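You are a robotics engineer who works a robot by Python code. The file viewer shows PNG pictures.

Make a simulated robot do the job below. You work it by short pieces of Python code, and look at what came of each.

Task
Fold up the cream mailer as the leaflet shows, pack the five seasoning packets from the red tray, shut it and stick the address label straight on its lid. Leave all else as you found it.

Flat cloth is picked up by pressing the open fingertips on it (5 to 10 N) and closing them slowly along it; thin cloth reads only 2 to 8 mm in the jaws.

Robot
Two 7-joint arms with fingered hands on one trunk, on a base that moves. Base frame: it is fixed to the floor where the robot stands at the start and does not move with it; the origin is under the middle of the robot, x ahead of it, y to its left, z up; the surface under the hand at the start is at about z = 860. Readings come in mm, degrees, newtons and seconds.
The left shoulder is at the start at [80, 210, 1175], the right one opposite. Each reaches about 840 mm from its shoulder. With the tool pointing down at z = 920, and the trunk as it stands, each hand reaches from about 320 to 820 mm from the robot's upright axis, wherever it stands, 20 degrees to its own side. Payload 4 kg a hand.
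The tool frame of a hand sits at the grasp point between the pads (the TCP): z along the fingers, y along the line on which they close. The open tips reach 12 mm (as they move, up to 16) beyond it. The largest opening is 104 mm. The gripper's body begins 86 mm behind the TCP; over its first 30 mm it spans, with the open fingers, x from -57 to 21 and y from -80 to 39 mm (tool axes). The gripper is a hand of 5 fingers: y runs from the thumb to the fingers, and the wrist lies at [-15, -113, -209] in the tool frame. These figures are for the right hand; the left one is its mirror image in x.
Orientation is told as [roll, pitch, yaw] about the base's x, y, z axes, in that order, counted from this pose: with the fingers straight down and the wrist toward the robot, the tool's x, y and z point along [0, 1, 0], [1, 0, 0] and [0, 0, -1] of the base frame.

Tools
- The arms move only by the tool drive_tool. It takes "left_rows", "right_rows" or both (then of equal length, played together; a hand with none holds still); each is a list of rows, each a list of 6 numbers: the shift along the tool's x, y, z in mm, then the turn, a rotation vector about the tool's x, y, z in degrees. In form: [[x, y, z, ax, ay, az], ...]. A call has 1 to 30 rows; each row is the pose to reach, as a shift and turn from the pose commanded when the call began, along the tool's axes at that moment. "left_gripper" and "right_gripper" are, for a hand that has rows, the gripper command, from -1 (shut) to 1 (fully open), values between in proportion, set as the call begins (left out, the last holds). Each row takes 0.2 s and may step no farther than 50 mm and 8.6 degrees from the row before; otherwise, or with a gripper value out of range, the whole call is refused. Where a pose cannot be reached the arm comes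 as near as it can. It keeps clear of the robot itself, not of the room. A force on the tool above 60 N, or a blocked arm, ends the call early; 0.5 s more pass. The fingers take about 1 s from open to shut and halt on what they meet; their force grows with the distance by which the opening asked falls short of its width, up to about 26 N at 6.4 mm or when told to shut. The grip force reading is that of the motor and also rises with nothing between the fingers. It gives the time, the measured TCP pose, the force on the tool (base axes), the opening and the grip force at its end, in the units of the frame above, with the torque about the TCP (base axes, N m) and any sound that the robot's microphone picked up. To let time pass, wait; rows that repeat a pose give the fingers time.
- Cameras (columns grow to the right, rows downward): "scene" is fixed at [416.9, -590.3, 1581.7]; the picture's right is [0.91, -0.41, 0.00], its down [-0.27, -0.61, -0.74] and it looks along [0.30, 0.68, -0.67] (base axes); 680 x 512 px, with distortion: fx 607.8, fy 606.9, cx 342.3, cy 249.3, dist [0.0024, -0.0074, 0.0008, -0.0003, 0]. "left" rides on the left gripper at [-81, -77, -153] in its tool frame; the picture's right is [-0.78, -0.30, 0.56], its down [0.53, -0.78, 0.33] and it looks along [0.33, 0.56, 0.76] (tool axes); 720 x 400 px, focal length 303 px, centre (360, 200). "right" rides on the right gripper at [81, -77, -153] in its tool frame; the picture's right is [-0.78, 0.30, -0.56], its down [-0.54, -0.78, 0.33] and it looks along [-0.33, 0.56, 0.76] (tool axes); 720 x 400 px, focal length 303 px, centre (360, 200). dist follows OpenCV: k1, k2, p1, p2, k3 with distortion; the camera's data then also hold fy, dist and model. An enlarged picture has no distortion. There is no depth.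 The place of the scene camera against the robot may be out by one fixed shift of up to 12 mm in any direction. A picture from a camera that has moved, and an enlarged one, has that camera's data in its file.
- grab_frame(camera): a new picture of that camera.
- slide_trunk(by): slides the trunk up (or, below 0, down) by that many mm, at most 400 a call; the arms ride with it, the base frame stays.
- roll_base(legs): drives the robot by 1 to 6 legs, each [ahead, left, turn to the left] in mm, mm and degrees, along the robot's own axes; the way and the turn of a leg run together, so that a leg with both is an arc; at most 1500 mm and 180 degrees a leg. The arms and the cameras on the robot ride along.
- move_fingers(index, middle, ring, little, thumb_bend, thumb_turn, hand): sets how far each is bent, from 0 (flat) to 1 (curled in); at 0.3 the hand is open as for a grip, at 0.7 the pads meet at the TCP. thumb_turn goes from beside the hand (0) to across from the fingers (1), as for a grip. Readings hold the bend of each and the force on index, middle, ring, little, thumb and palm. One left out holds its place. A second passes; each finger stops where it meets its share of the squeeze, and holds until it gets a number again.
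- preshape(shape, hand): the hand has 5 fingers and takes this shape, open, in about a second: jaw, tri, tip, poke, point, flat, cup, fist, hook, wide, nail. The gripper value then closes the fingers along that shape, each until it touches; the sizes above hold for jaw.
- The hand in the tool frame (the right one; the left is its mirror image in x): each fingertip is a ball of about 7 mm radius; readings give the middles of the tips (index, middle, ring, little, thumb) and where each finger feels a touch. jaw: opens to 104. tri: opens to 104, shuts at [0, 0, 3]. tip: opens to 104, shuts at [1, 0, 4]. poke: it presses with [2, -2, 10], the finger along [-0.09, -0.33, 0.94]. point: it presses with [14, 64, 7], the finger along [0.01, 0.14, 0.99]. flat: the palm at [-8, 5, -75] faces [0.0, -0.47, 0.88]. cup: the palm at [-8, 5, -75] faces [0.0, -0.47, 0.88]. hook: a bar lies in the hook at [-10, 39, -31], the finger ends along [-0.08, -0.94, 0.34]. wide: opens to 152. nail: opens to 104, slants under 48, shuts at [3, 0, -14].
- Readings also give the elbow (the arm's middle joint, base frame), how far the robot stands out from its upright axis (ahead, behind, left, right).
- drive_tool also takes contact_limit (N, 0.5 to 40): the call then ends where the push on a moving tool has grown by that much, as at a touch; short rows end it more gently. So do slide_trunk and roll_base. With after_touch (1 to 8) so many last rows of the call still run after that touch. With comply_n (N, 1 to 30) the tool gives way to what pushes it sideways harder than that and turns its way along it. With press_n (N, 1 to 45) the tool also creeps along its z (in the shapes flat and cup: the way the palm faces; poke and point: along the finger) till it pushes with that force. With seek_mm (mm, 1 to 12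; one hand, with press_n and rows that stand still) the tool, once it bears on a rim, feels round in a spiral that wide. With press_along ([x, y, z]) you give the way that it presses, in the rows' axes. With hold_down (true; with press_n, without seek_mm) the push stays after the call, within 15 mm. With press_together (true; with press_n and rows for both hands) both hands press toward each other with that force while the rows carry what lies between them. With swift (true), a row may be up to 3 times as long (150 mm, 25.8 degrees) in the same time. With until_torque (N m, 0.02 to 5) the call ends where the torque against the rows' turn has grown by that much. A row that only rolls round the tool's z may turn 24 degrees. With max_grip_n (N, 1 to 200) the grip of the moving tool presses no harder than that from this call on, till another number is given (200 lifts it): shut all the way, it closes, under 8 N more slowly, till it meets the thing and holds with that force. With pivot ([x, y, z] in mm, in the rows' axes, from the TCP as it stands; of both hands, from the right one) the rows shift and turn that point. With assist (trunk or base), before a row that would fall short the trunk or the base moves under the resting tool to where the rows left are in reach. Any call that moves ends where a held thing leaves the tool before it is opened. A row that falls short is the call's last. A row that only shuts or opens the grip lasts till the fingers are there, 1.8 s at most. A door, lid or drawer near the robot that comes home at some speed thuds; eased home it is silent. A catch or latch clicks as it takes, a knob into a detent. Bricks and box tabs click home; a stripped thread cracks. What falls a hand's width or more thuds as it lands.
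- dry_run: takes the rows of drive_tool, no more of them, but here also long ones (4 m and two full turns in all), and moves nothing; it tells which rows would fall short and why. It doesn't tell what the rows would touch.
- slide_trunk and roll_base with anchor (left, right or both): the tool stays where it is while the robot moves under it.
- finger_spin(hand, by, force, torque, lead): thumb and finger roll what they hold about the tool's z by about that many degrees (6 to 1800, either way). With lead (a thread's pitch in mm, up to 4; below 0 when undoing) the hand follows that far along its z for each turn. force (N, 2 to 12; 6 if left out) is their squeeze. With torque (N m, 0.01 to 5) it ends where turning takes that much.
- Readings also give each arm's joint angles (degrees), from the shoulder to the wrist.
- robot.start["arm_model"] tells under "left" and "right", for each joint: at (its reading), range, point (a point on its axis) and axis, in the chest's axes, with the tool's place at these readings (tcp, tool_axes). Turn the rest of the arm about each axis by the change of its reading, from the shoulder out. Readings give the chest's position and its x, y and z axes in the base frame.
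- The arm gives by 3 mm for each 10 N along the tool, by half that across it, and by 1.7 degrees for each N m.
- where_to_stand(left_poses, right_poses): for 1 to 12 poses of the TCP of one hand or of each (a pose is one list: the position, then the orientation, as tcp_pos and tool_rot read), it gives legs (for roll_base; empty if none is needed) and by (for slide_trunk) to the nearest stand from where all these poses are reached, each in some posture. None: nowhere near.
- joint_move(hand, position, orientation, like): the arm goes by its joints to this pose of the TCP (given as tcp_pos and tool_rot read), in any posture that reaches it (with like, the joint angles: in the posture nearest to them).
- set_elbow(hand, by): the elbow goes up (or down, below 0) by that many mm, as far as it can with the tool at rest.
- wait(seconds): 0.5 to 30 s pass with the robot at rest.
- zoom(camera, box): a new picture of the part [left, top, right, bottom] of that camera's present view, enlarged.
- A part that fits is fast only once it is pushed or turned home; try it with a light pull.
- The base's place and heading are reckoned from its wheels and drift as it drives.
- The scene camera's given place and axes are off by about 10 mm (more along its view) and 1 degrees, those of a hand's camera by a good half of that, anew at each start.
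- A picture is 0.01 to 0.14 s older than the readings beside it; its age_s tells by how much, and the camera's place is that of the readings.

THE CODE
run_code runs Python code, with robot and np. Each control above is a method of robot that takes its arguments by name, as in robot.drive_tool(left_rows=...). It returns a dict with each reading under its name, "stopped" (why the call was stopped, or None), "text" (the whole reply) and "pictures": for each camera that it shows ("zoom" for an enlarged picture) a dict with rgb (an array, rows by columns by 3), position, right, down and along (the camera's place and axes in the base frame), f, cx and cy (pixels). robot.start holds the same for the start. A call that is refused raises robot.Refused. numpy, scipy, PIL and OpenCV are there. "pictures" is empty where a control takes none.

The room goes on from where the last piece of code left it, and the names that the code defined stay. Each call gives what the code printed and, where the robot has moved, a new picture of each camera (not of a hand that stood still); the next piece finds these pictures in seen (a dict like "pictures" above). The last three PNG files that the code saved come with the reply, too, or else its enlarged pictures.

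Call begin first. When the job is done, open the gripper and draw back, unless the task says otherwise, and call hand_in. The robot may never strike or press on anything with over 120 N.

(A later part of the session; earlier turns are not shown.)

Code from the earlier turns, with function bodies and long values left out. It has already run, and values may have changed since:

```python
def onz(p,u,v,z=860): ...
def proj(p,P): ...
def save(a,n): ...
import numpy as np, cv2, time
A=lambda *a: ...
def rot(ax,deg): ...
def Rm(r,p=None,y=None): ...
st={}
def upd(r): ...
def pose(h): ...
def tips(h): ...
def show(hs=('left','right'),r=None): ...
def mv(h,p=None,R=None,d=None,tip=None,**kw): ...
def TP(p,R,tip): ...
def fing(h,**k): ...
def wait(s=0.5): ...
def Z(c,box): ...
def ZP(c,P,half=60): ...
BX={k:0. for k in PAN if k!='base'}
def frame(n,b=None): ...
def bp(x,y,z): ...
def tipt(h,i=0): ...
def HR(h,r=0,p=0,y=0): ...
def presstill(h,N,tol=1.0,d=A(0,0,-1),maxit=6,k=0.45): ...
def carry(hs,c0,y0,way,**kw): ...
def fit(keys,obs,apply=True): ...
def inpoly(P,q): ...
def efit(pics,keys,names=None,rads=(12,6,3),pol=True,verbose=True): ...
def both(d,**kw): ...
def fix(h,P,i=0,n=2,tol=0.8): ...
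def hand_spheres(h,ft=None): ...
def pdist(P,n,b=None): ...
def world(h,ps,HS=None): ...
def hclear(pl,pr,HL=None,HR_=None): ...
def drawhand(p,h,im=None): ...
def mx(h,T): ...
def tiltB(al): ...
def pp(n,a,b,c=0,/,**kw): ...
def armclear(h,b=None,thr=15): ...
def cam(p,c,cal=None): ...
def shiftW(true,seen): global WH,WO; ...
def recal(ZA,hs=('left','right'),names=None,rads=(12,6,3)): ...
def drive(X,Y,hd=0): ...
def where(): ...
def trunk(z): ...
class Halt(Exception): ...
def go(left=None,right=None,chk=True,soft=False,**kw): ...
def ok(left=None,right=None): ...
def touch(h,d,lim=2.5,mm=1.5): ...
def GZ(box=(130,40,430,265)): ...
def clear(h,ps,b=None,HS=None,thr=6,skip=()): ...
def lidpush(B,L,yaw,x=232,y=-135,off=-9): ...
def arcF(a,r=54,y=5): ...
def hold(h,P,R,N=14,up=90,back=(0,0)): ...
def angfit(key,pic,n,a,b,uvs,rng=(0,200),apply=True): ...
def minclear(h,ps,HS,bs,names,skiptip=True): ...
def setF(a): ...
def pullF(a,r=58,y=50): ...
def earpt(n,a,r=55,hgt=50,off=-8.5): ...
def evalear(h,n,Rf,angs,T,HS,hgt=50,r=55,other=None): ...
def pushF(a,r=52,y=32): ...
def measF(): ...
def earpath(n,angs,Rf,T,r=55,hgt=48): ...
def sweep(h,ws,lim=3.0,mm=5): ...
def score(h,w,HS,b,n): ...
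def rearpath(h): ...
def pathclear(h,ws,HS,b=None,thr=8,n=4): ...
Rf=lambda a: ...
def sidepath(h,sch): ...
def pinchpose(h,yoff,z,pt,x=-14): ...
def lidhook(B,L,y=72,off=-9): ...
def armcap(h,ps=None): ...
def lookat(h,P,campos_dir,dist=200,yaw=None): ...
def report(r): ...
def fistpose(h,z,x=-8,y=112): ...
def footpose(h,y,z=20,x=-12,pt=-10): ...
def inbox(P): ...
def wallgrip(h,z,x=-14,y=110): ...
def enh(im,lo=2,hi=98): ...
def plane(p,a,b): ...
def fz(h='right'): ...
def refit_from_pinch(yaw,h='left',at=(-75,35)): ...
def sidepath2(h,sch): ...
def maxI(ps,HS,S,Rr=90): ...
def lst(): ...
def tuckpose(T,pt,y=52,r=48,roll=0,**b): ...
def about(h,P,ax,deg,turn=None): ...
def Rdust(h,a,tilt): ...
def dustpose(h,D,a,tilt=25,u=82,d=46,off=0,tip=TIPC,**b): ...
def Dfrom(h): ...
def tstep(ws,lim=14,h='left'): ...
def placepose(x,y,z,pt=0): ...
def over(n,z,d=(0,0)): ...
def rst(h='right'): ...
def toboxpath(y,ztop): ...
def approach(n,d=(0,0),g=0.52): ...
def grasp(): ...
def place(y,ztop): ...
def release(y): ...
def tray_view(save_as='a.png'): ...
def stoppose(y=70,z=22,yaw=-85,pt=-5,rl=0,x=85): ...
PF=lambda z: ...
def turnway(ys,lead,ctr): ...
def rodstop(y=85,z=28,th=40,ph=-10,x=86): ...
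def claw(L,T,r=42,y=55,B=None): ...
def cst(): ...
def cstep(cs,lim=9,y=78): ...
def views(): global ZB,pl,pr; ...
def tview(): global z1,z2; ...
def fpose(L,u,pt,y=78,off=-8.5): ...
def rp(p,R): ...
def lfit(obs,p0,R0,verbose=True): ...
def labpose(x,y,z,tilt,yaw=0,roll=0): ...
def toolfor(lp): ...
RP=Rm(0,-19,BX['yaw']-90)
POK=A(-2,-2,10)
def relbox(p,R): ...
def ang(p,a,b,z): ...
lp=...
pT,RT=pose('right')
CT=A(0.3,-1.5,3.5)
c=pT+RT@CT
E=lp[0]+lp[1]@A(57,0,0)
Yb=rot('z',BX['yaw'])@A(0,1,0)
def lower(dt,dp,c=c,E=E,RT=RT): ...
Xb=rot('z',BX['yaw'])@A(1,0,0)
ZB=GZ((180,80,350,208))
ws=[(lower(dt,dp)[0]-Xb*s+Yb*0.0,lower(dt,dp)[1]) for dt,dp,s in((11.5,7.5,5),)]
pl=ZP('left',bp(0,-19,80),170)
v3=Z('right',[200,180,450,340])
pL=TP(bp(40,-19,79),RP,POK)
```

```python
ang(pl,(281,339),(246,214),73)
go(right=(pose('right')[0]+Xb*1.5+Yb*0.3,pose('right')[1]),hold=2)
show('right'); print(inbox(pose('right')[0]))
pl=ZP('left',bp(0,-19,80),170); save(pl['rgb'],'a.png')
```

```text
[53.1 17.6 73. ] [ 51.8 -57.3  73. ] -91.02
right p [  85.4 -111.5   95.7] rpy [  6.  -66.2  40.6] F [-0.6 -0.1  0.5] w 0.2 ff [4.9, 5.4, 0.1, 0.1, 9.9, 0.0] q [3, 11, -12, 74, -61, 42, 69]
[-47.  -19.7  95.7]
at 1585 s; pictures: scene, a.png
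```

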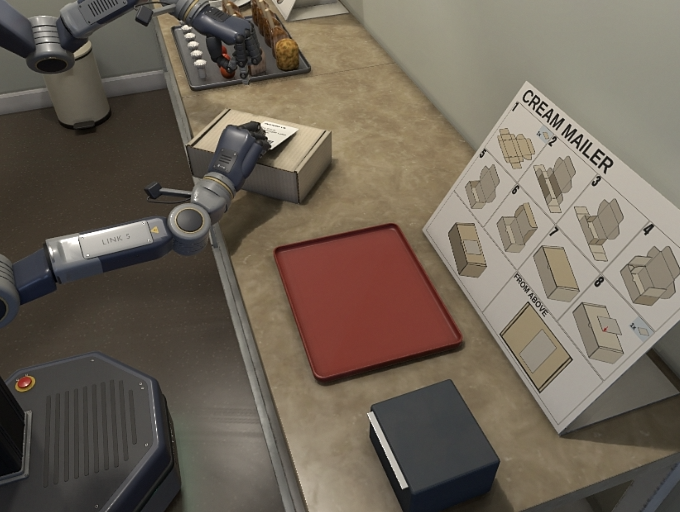

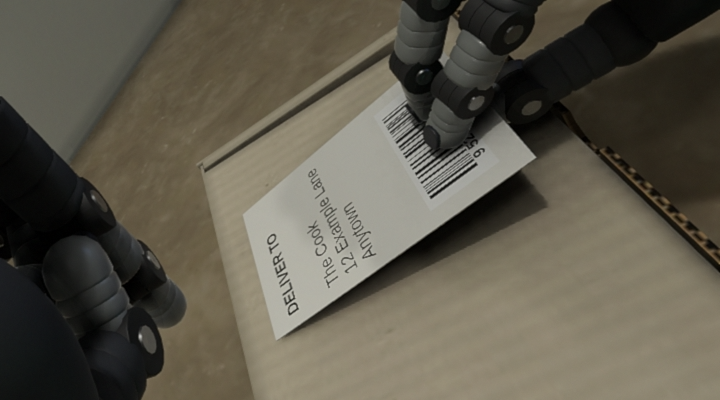

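```python
ang(pl,(277,339),(243,214),73)
go(left=[TP(bp(42,-15,125),RP,POK),TP(bp(40,-19,90),RP,POK)],mm=12,hold=2)
show('left'); print(inbox(tips('left')[0]))
pl=ZP('left',bp(10,-19,80),170); save(pl['rgb'],'a.png')
ZB=GZ((180,80,350,208)); save(ZB['rgb'],'b.png')
```

```text
[54.8 16.7 73. ] [ 53.3 -58.4  73. ] -91.11
left p [144.5 -45.8 101.4] rpy [  0.1 -19.  -41.2] F [-0.2  0.1  0.3] w 0.0 ff [0.0, 0.0, 0.1, 0.0, 0.0, 0.0] q [35, 48, -59, 81, 55, -51, -17]
[ 39.4 -20.8  98.6]
at 1588 s; pictures: scene, left, a.png, b.png
```

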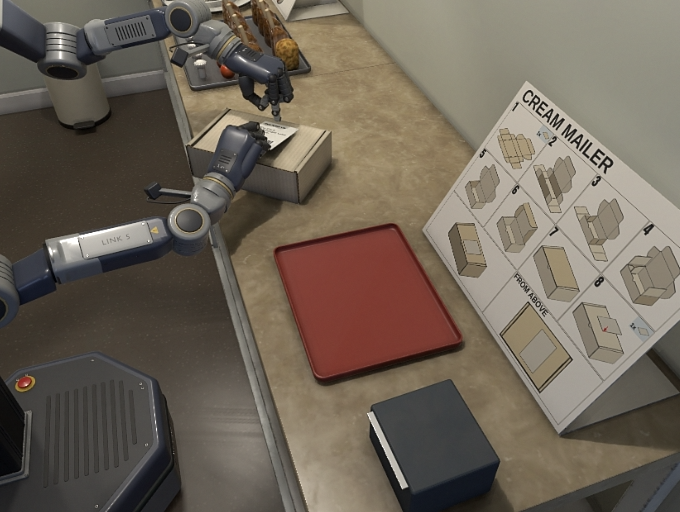

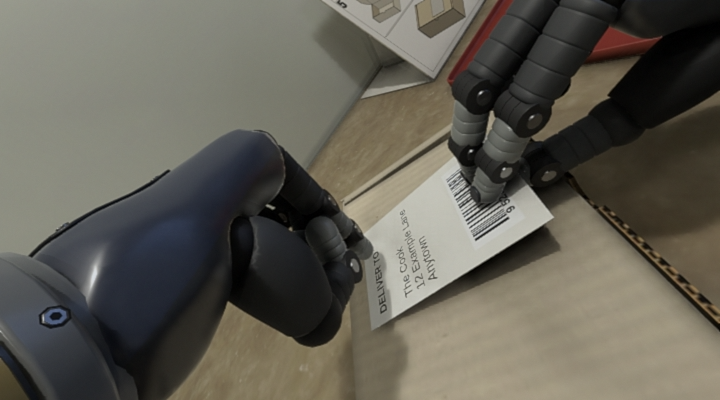

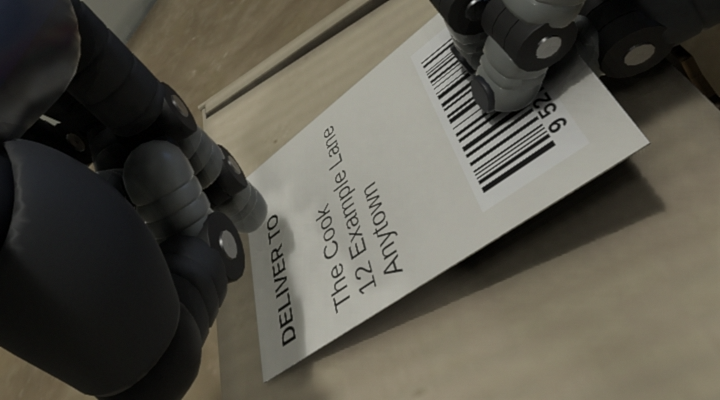

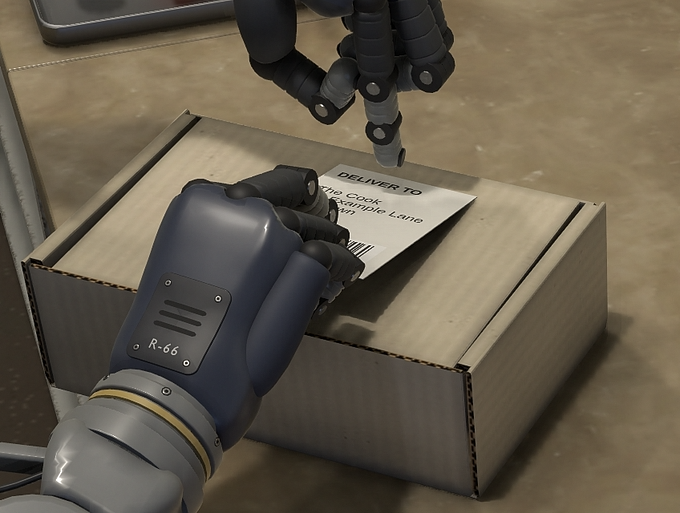

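```python
ang(ZB,(333,164),(476,197),73); ang(ZB,(201,116),(580,202),73)
lp=lfit([(pl,0,650,143),(pl,1,264,381),(ZB,1,333,164),(ZB,2,476,197)],*labpose(55,-19,73,12)); relbox(*lp)
print(touch('left',A(0,0,-20),lim=1.5,mm=1.0))
wait(0.5); show(); print(inbox(tips('left')[0]))
pl=ZP('left',bp(10,-19,80),190); save(pl['rgb'],'a.png')
ZB=GZ((180,80,350,208)); save(ZB['rgb'],'b.png')
```

```text
[57.4 21.7 73. ] [ 56.7 -57.3  73. ] -90.51
[ 73.2 106.3  73. ] [  71.8 -106.2   73. ] -90.39
label [117.1 -78.4  81.4] xyz-euler [ 2.2  6.8 50.7] res [ 1.  -0.9 -0.   1.3  1.3 -0.4  0.2  0. ]
   rel roll,tilt,yaw [2.2 6.8 2. ] corners [[-58.9, 14.3, 89.6], [54.2, 18.2, 76.1], [56.5, -57.7, 73.2], [-56.6, -61.6, 86.7]]
True
left p [144.9 -46.4  86.1] rpy [  0.1 -18.9 -41.1] F [-0.   0.3  0.9] w 0.0 ff [1.2, 0.0, 0.1, 0.0, 0.1, 0.0] q [35, 46, -60, 79, 55, -49, -18]
right p [  86.9 -110.4   94.7] rpy [  6.1 -66.2  40.6] F [-0.3 -0.1  0.5] w 0.2 ff [5.1, 5.1, 0.0, 0.0, 10.0, 0.0] q [3, 11, -12, 74, -61, 42, 69]
[ 39.2 -23.2  84.1]
at 1592 s; pictures: scene, left, a.png, b.png
```

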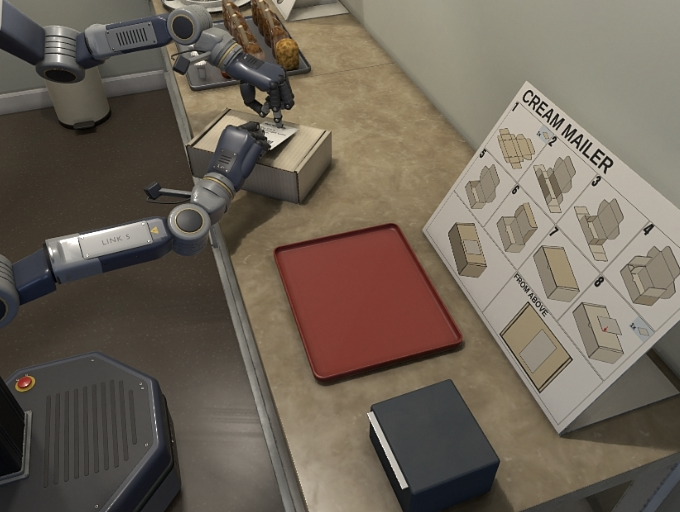

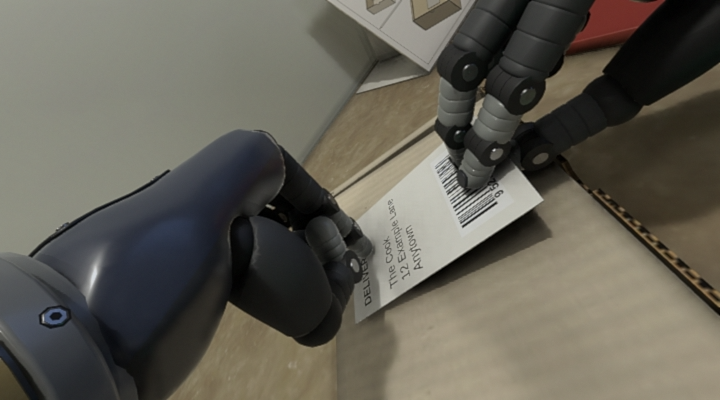

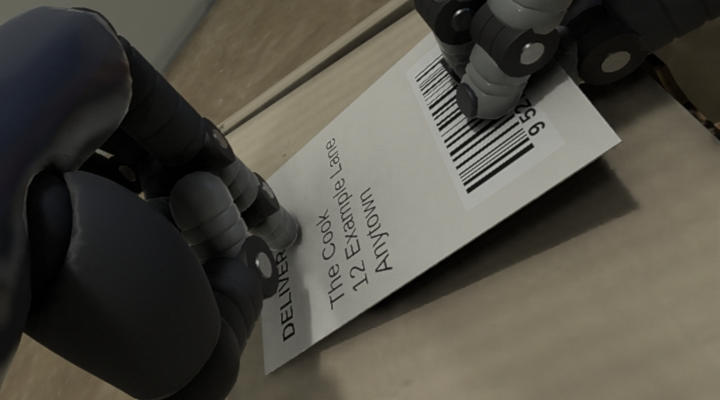

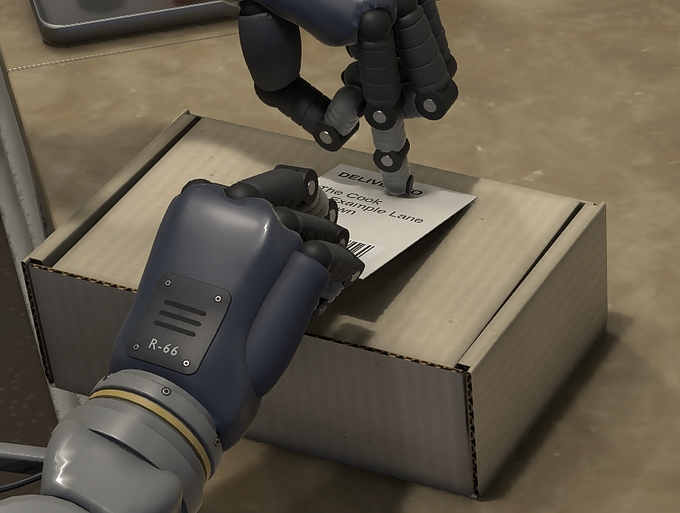

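```python
r=upd(robot.drive_tool(left_rows=[[0]*6]*6,press_n=3,hold_down=True)); report(r)
show(); print(st['right_bend'])
fing('right',index=0.55,middle=0.55)
show(); print(st['right_fingertips'],st['right_touch'],inbox(tips('right')[4]))
pl=ZP('left',bp(10,-19,80),190); save(pl['rgb'],'a.png')
ZB=GZ((180,80,350,208)); save(ZB['rgb'],'b.png')
v3=Z('right',[200,180,450,340]); save(enh(v3['rgb']),'c.png')
```

```text
left p [144.9 -46.5  86.1] rpy [  0.1 -19.1 -41.1] F [ 0.7 -0.5  3.3] w 0.0 ff [3.2, 0.0, 0.0, 0.0, 0.0, 0.0] q [35, 46, -60, 79, 55, -49, -18]
right p [  86.8 -110.3   94.7] rpy [  6.1 -66.2  40.6] F [-0.9 -0.4 -0.2] w 0.2 ff [4.9, 4.8, 0.0, 0.0, 10.1, 0.1] q [3, 11, -12, 74, -61, 42, 69]
[0.7, 0.71, 1.0, 1.0, 0.7, 1.0]
left p [145.4 -46.6  85.8] rpy [  0.2 -19.1 -41.1] F [1.5 0.7 2. ] w 0.0 ff [2.8, 0.0, 0.0, 0.0, 0.0, 0.1] q [35, 46, -60, 79, 55, -49, -18]
right p [  86.8 -110.4   94.6] rpy [  6.  -66.1  40.6] F [ 0.1 -0.3 -0.5] w 7.0 ff [0.0, 0.0, 0.0, 0.0, 0.5, 0.0] q [3, 11, -12, 75, -61, 42, 69]
[[9.6, 11.4, 6.2], [-7.1, 13.1, 2.6], [-25.2, -4.6, -66.0], [-37.0, -5.0, -70.9], [-0.5, -7.8, 3.9]] [None, None, None, None, [0.0, -0.4, 2.1]] [-44.9 -20.2  85.9]
at 1595 s; pictures: scene, right, a.png, b.png, c.png
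```

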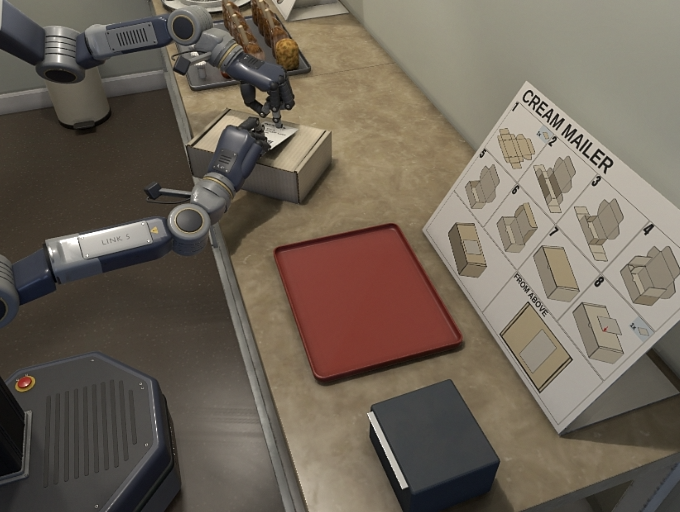

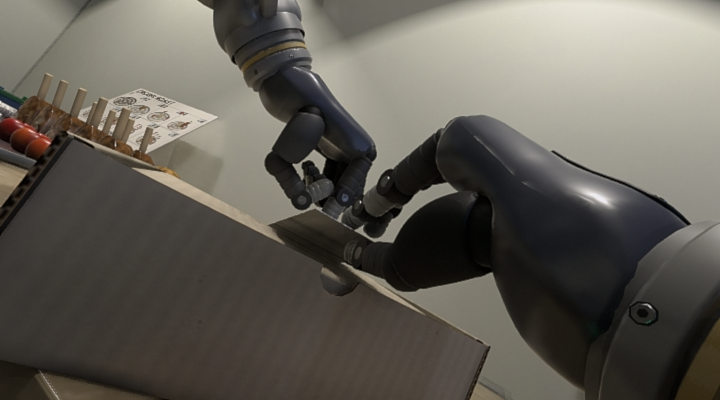

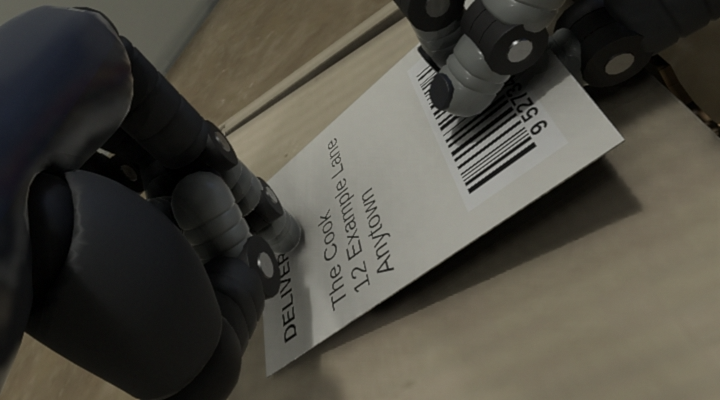

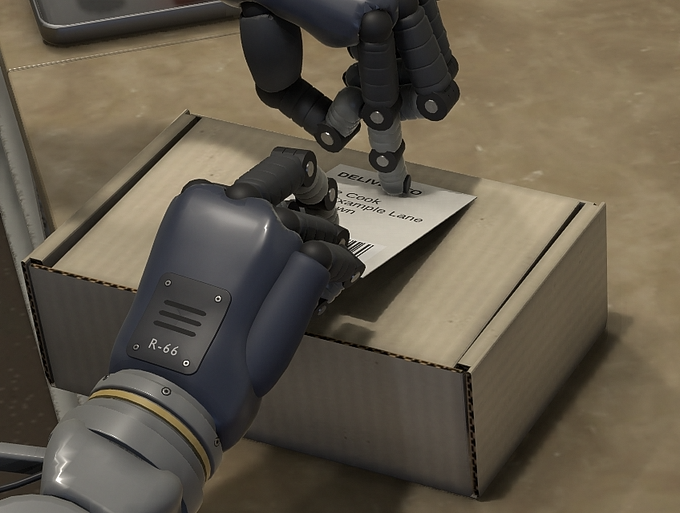

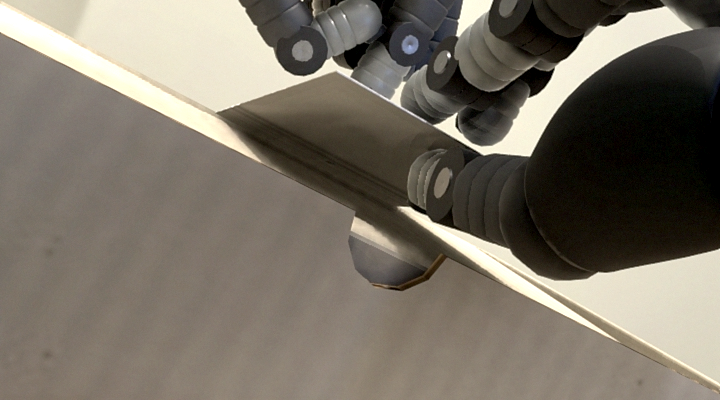

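```python
p0,R0=pose('right')
r=go(right=(p0-Xb*10-A(0,0,1),R0),mm=1,hold=1,soft=True)
show(); print(st['right_touch'],inbox(tips('right')[4]))
pl=ZP('left',bp(10,-19,80),190); save(pl['rgb'],'a.png')
ZB=GZ((180,80,350,208)); save(ZB['rgb'],'b.png')
```

```text
!! off by 11.5
left p [144.1 -48.2  85. ] rpy [  0.2 -19.  -41.2] F [-0.5 -0.3 -0.4] w 0.0 ff [0.0, 0.0, 0.1, 0.1, 0.0, 0.1] q [35, 46, -60, 79, 55, -49, -18]
right p [  81.8 -112.6  103.7] rpy [-0.1 -0.1  0.1] F [ 0.4 -0.4  0. ] w 21.8 ff [0.0, 0.0, 0.1, 0.0, 0.0, 0.0] q [8, 60, -67, 82, 23, -87, 58]
[None, None, None, None, [0.0, -0.4, 2.1]] [-49.9 -17.9  95. ]
at 1600 s; pictures: scene, right, a.png, b.png
```

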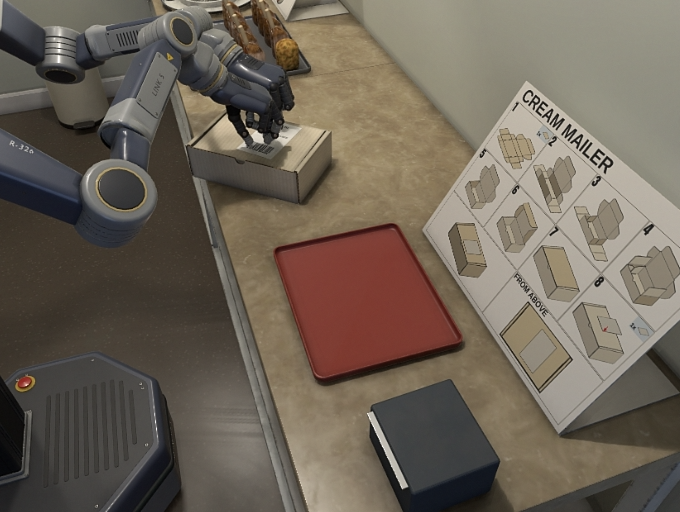

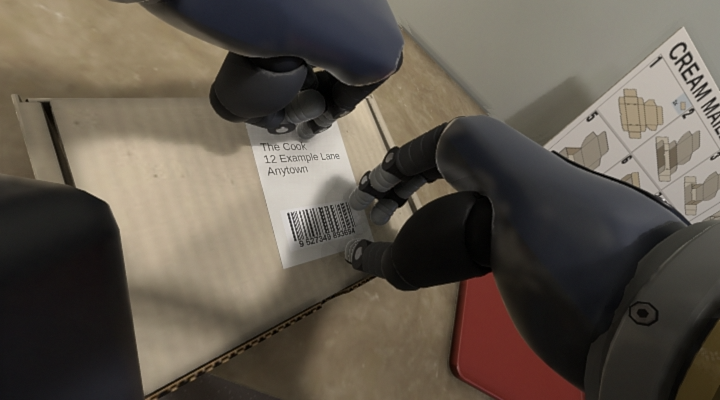

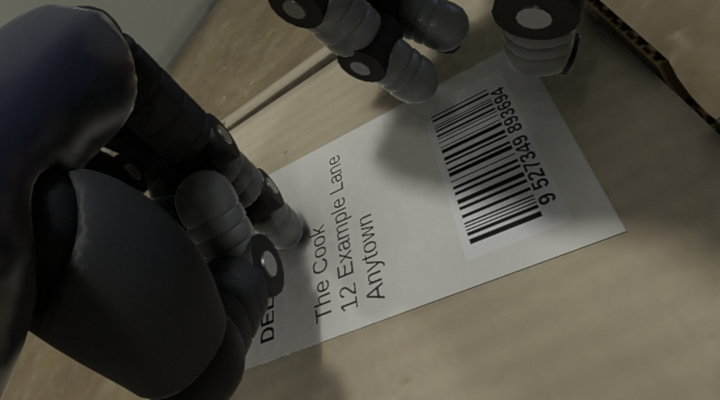

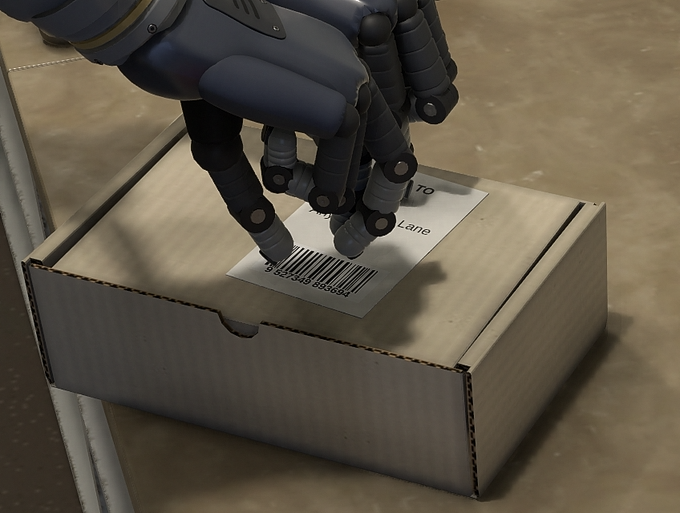

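```python
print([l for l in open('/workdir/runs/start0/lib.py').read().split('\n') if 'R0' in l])
R0=np.array([[0,1,0],[1,0,0],[0,0,-1.]])
show(); print(st['right_tool_rot'],st['left_tool_rot'])
print(r['text'][-900:])
print(hclear(pose('left'),pose('right')))
for d in (A(-20,-20,5),A(-20,-30,15),A(-40,-60,30)):
    print(d,hclear(pose('left'),(pose('right')[0]+d,pose('right')[1])))
print(clear('right',pose('right'),thr=30),clear('left',pose('left'),thr=30))
for n,uv in (('NL',(226,274)),('NR',(361,318)),('FR',(488,192))): print(n,inbox(onz(ZB,*uv,72.5)))
```

```text
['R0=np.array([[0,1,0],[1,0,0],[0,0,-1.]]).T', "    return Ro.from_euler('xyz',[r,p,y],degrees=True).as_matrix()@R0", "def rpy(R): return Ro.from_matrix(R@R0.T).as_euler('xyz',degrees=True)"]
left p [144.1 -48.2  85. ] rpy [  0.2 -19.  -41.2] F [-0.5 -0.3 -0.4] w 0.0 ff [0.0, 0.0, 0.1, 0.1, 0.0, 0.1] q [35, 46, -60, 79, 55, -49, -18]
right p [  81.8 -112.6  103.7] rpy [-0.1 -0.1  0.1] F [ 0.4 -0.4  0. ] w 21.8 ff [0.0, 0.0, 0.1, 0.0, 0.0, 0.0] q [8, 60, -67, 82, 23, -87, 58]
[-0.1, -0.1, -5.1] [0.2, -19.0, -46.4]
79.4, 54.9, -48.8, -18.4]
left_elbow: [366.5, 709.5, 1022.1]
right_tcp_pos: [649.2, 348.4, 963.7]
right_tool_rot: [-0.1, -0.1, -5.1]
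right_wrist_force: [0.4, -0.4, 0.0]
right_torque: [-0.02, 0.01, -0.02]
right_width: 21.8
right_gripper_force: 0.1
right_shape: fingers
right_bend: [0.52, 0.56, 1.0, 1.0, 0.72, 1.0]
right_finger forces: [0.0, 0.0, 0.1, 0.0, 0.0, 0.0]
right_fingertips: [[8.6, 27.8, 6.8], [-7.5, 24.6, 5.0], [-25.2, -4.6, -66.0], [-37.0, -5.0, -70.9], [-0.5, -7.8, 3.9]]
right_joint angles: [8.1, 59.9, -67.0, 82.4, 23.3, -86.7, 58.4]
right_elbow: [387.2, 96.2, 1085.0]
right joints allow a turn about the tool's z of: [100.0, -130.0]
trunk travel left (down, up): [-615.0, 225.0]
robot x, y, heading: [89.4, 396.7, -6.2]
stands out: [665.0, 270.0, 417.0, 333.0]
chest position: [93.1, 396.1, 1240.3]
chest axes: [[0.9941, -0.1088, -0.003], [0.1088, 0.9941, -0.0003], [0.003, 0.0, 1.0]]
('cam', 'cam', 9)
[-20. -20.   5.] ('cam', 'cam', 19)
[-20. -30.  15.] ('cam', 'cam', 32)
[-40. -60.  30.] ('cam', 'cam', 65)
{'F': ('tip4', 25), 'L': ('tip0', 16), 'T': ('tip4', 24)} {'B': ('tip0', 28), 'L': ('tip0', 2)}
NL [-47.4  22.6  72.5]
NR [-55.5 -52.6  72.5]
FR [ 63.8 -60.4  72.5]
at 1600 s; pictures: none, as the robot has not moved
```

```python
pa,Ra=pose('right')
go(right=[(pa+A(-20,-30,18),Ra),(pa+A(-60,-130,70),Ra)],mm=10,hold=1)
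show()
ZB=GZ((180,80,350,208)); save(ZB['rgb'],'b.png')
pl=ZP('left',bp(10,-19,80),190); save(pl['rgb'],'a.png')
```

```text
left p [145.  -47.   82.9] rpy [  0.2 -19.  -41.2] F [-0.7  1.1  2.3] w 0.0 ff [2.9, 0.1, 0.1, 0.1, 0.0, 0.0] q [35, 46, -60, 79, 55, -49, -19]
right p [  20.2 -241.7  175.5] rpy [-0.1 -0.2  0.2] F [-0.4  1.5  0.6] w 23.3 ff [0.0, 0.0, 0.0, 0.1, 0.1, 0.0] q [33, 59, -63, 109, 32, -100, 48]
at 1604 s; pictures: scene, right, b.png, a.png
```

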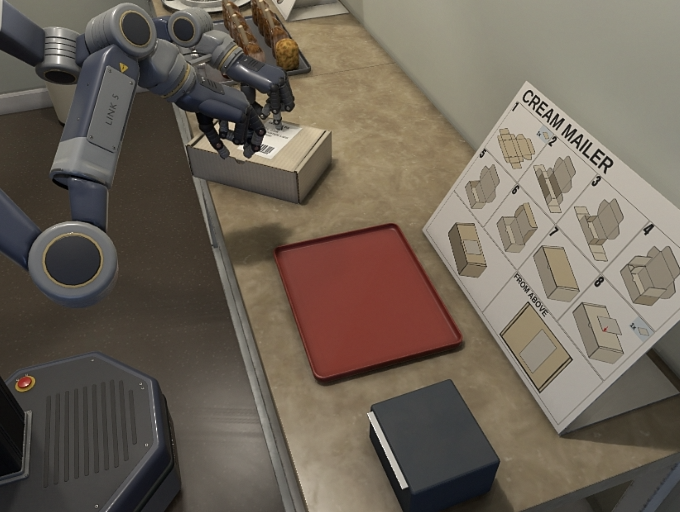

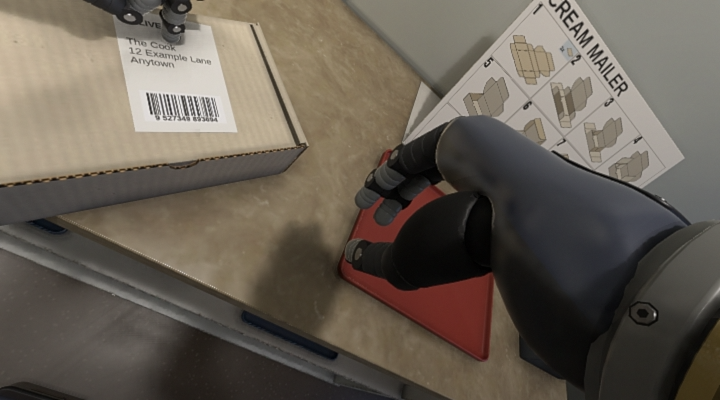

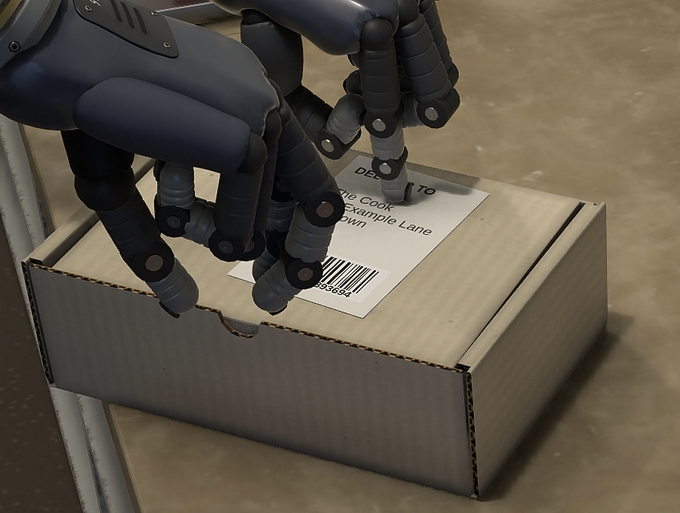

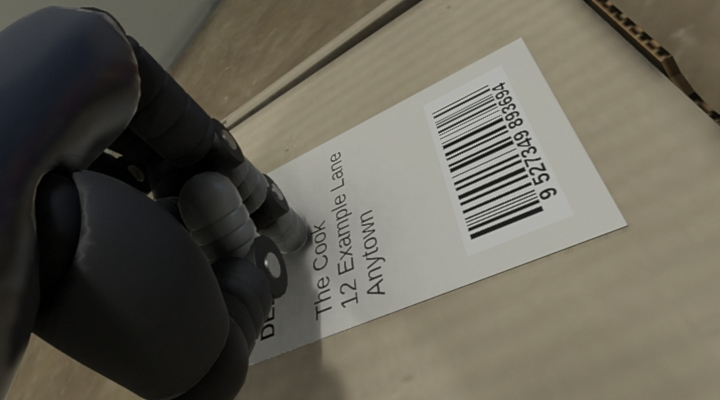

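```python
pa,Ra=pose('left')
go(left=[(pa+A(0,0,15),Ra),(pa+A(-25,60,90),Ra)],mm=12)
pa,Ra=pose('right')
go(right=(pa+A(-40,-50,20),Ra),hold=1)
ZB=GZ((180,90,340,210)); save(ZB['rgb'],'b.png')
pl=ZP('left',bp(0,-19,73),150); save(pl['rgb'],'a.png')
def lidview(p,s=3):
    a,b=np.meshgrid(np.arange(0,260*s)/s,np.arange(0,180*s)/s)
    x=90-b; y=130-a; P=np.stack([x,y,72.3+x*0.02],-1)@rot('z',BX['yaw']).T+A(BX['x'],BX['y'],0)
    uv=proj(p,P.reshape(-1,3)).reshape(a.shape+(2,)).astype(np.float32)
    return cv2.remap(p['rgb'],uv[...,0],uv[...,1],cv2.INTER_CUBIC)
save(lidview(ZB),'c.png')
```

```text
at 1608 s; pictures: scene, right, left, b.png, a.png, c.png
```

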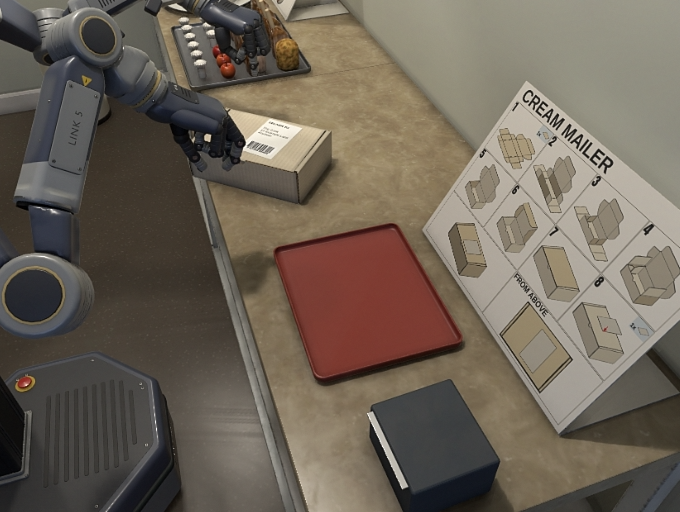

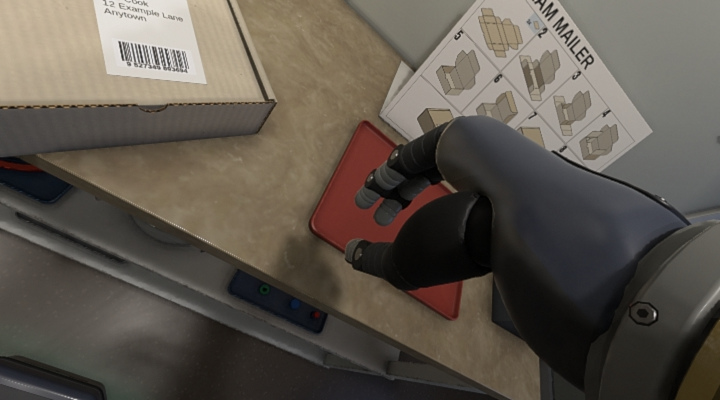

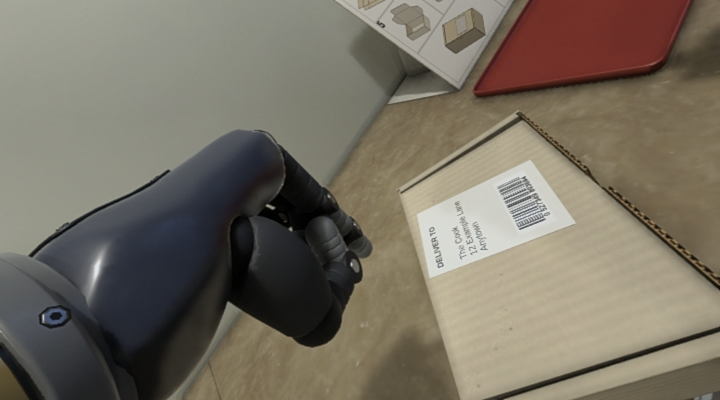

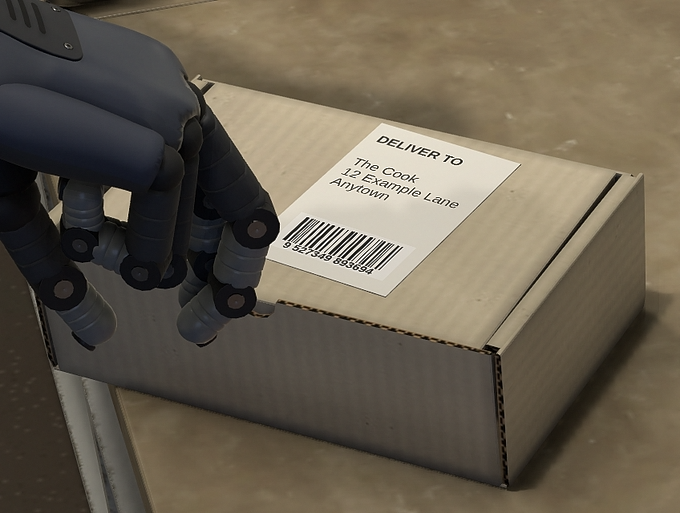

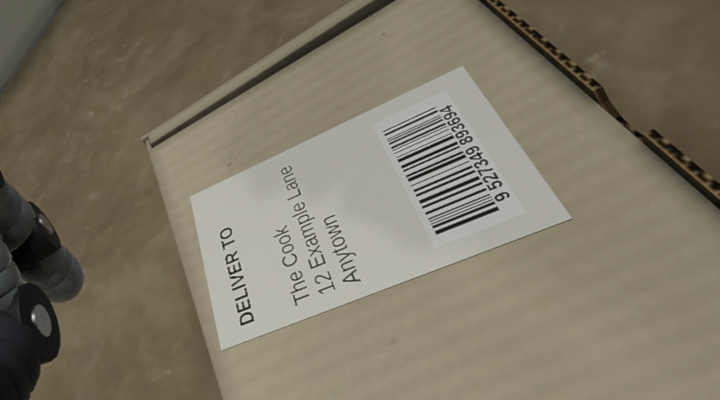

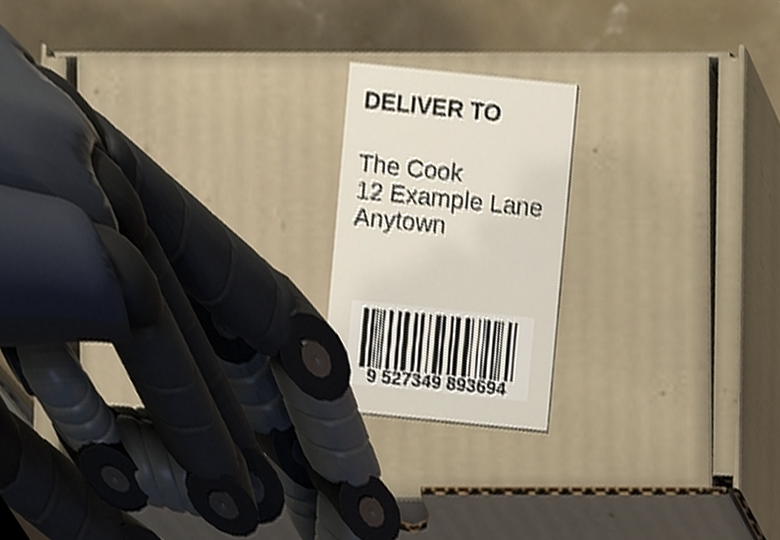

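```python
pa,Ra=pose('right')
go(right=(A(-40,-380,210),Rm(0,-10,0)))
RQ=Rm(0,-30,BX['yaw']-90); TC=tipt('left',0); print(TC)
tq=TP(bp(52,-69,84),RQ,TC); print(clear('left',tq,thr=25),hclear(tq,pose('right')))
go(left=[TP(bp(52,-60,120),RQ,TC),TP(bp(52,-69,88),RQ,TC)],mm=12,hold=2)
print(touch('left',A(0,0,-12),lim=0.8,mm=0.6))
wait(0.5); show('left'); print(inbox(tips('left')[0]),st.get('left_touch'))
ZB=GZ((180,90,340,210)); save(ZB['rgb'],'b.png')
pl=ZP('left',bp(25,-45,73),130); save(pl['rgb'],'a.png')
```

```text
[-1.6  0.4  3.4]
{'B': ('tip0', 16), 'L': ('tip0', 4)} ('cam', 'cam', 312)
True
left p [187.2 -67.3  82. ] rpy [  0.1 -30.  -41.6] F [-0.8  0.1  0.8] w 0.0 ff [0.6, 0.0, 0.0, 0.0, 0.0, 0.1] q [29, 44, -55, 69, 67, -35, -35]
[ 51.4 -67.7  79.7] [[-2.1, -4.1, 8.2], None, None, None, None]
at 1617 s; pictures: scene, right, left, b.png, a.png
```

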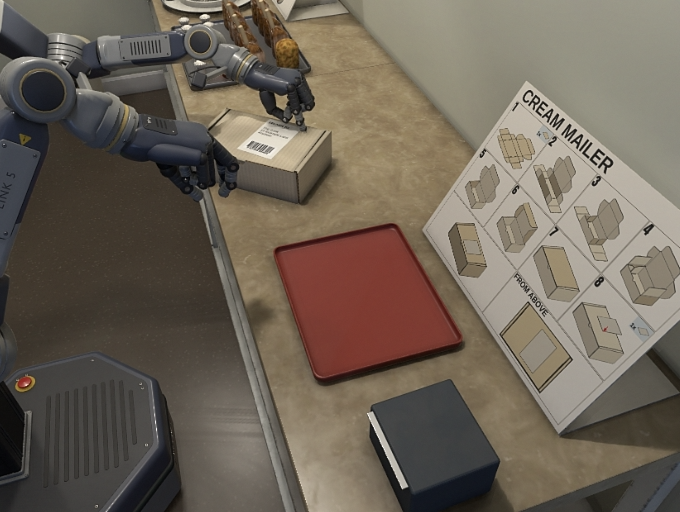

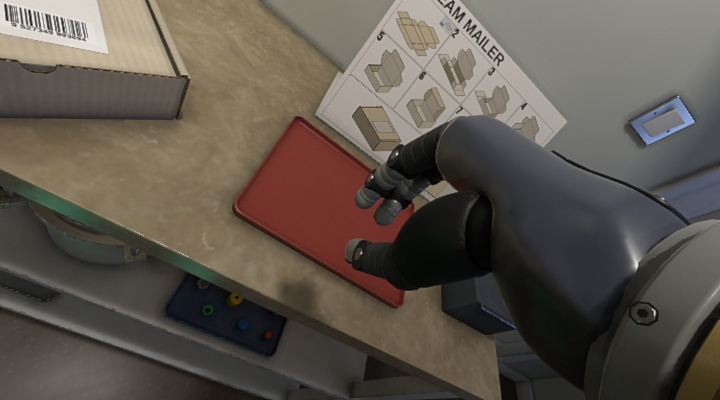

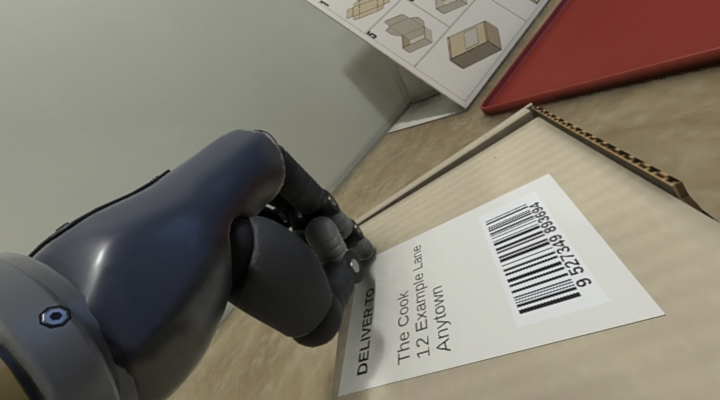

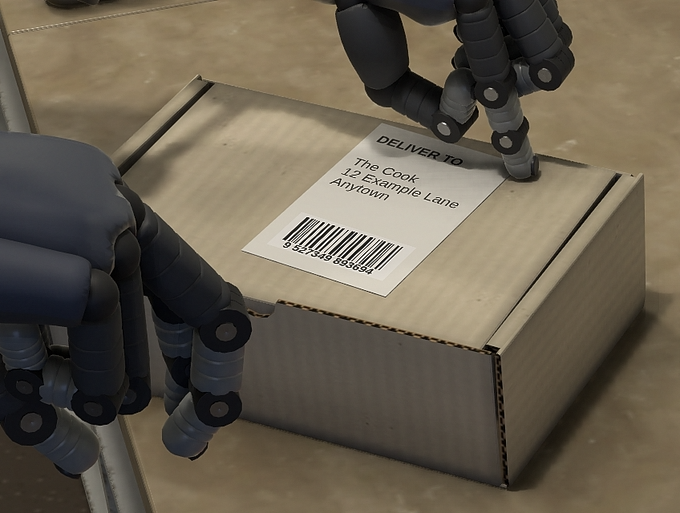

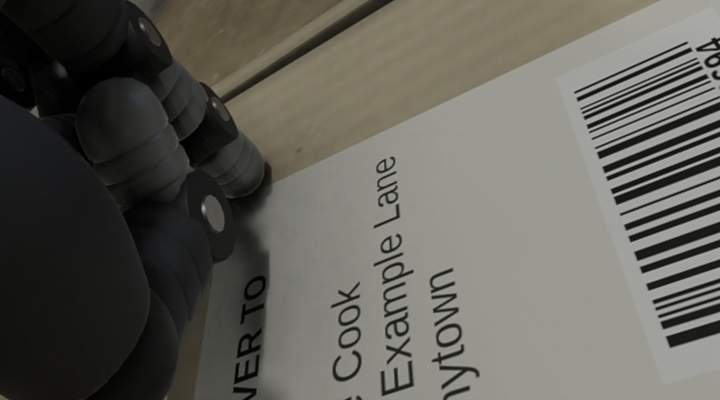

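```python
def slide(h,d,N=1.0,mm=1.0,hold=2):
    pa,Ra=pose(h); n=int(np.ceil(np.linalg.norm(d)/mm))
    rows=[[float(x) for x in Ra.T@(d*k/n)]+[0,0,0] for k in list(range(1,n+1))+[n]*hold]
    r=upd(robot.drive_tool(**{h+'_rows':rows},press_n=N,press_along=[float(x) for x in Ra.T@A(0,0,-1)])); report(r)
    show(h); print(inbox(tips(h)[0]),st.get(h+'_touch'))
def looklab():
    global ZB
    ZB=GZ((180,90,340,210)); save(ZB['rgb'],'b.png'); save(lidview(ZB),'c.png')
slide('left',Yb*10)
looklab()
pl=ZP('left',bp(25,-45,73),130); save(pl['rgb'],'a.png')
```

```text
left p [178.1 -59.3  81.8] rpy [  0.1 -30.  -41.6] F [1.  0.3 1.8] w 0.0 ff [1.6, 0.0, 0.0, 0.0, 0.0, 0.1] q [31, 42, -55, 72, 66, -36, -35]
[ 50.7 -54.8  79.7] [[-1.5, -4.3, 6.7], None, None, None, None]
at 1620 s; pictures: scene, left, b.png, c.png, a.png
```

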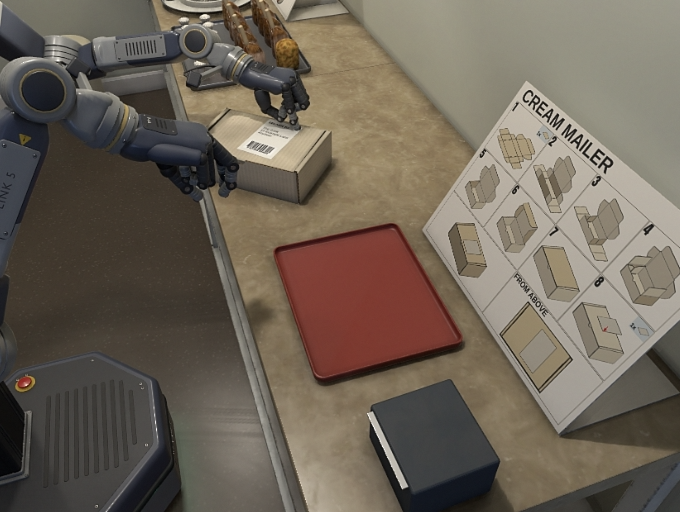

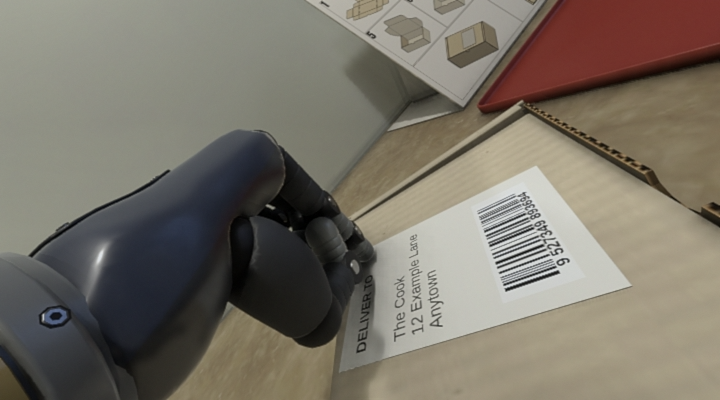

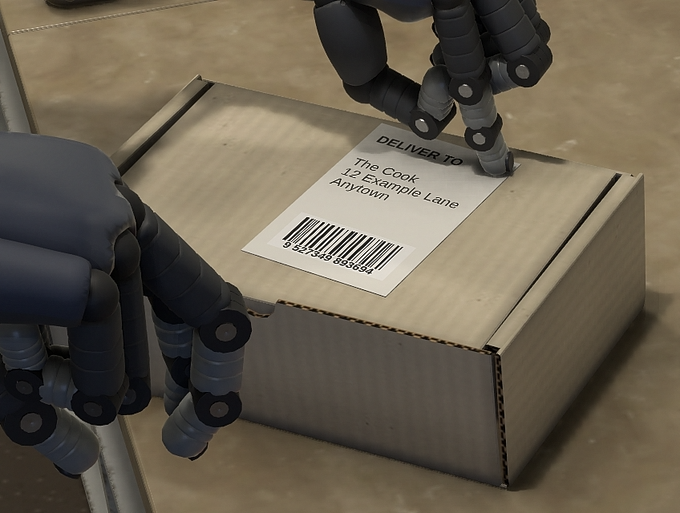

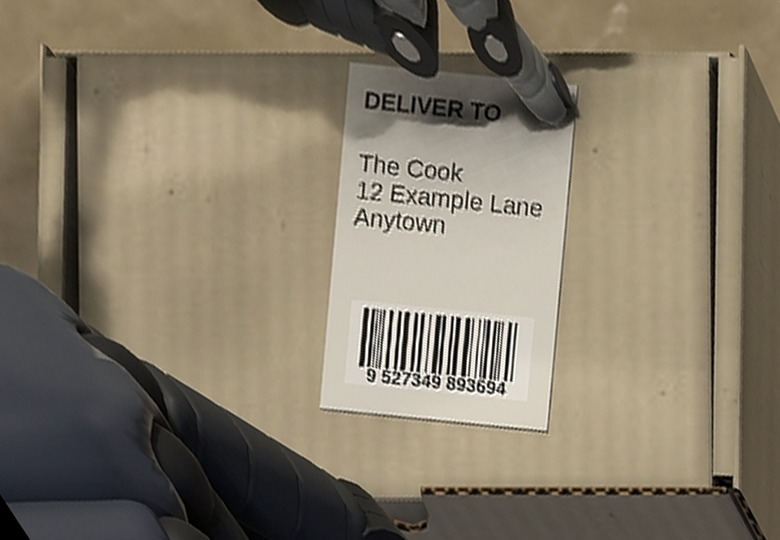

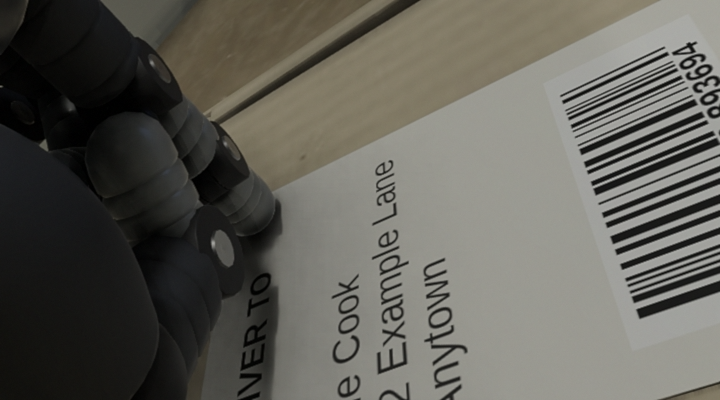

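```python
mv('left',d=A(0,0,12),mm=6)
RN=Rm(0,8,BX['yaw']-90); TC=tipt('left',0)
tq=TP(bp(50,-71,82),RN,TC); print(clear('left',tq,thr=25),ok(left=tq))
go(left=[TP(bp(50,-71,100),RN,TC),TP(bp(50,-71,89),RN,TC)],mm=8,deg=5,hold=2)
print(touch('left',A(0,0,-12),lim=0.8,mm=0.6))
wait(0.5); show('left'); print(inbox(tips('left')[0]),st.get('left_touch'),st['left_fingertips'][0])
zz=ZP('scene',bp(50,-65,78),45); save(zz['rgb'],'b.png')
pl=ZP('left',bp(45,-60,73),70); save(pl['rgb'],'a.png')
```

```text
{'B': ('tip0', 17), 'L': ('tip0', 2), 'BEr': ('f0m', 21), 'Dr': ('f0m', 11), 'Sr': ('f0m', 20), 'Rr': ('f0m', 14), 'Ir': ('f0m', 14)} ok
True
left p [188.9 -71.5  84.8] rpy [ -0.1   8.  -41.5] F [-0.   0.2  0.2] w 0.0 ff [0.0, 0.0, 0.0, 0.0, 0.1, 0.0] q [9, 70, -57, 44, 60, -68, -15]
[ 47.7 -69.5  82.1] [[-1.5, -4.3, 6.7], None, None, None, None] [-3.6, -1.2, 2.9]
at 1628 s; pictures: scene, left, b.png, a.png
```

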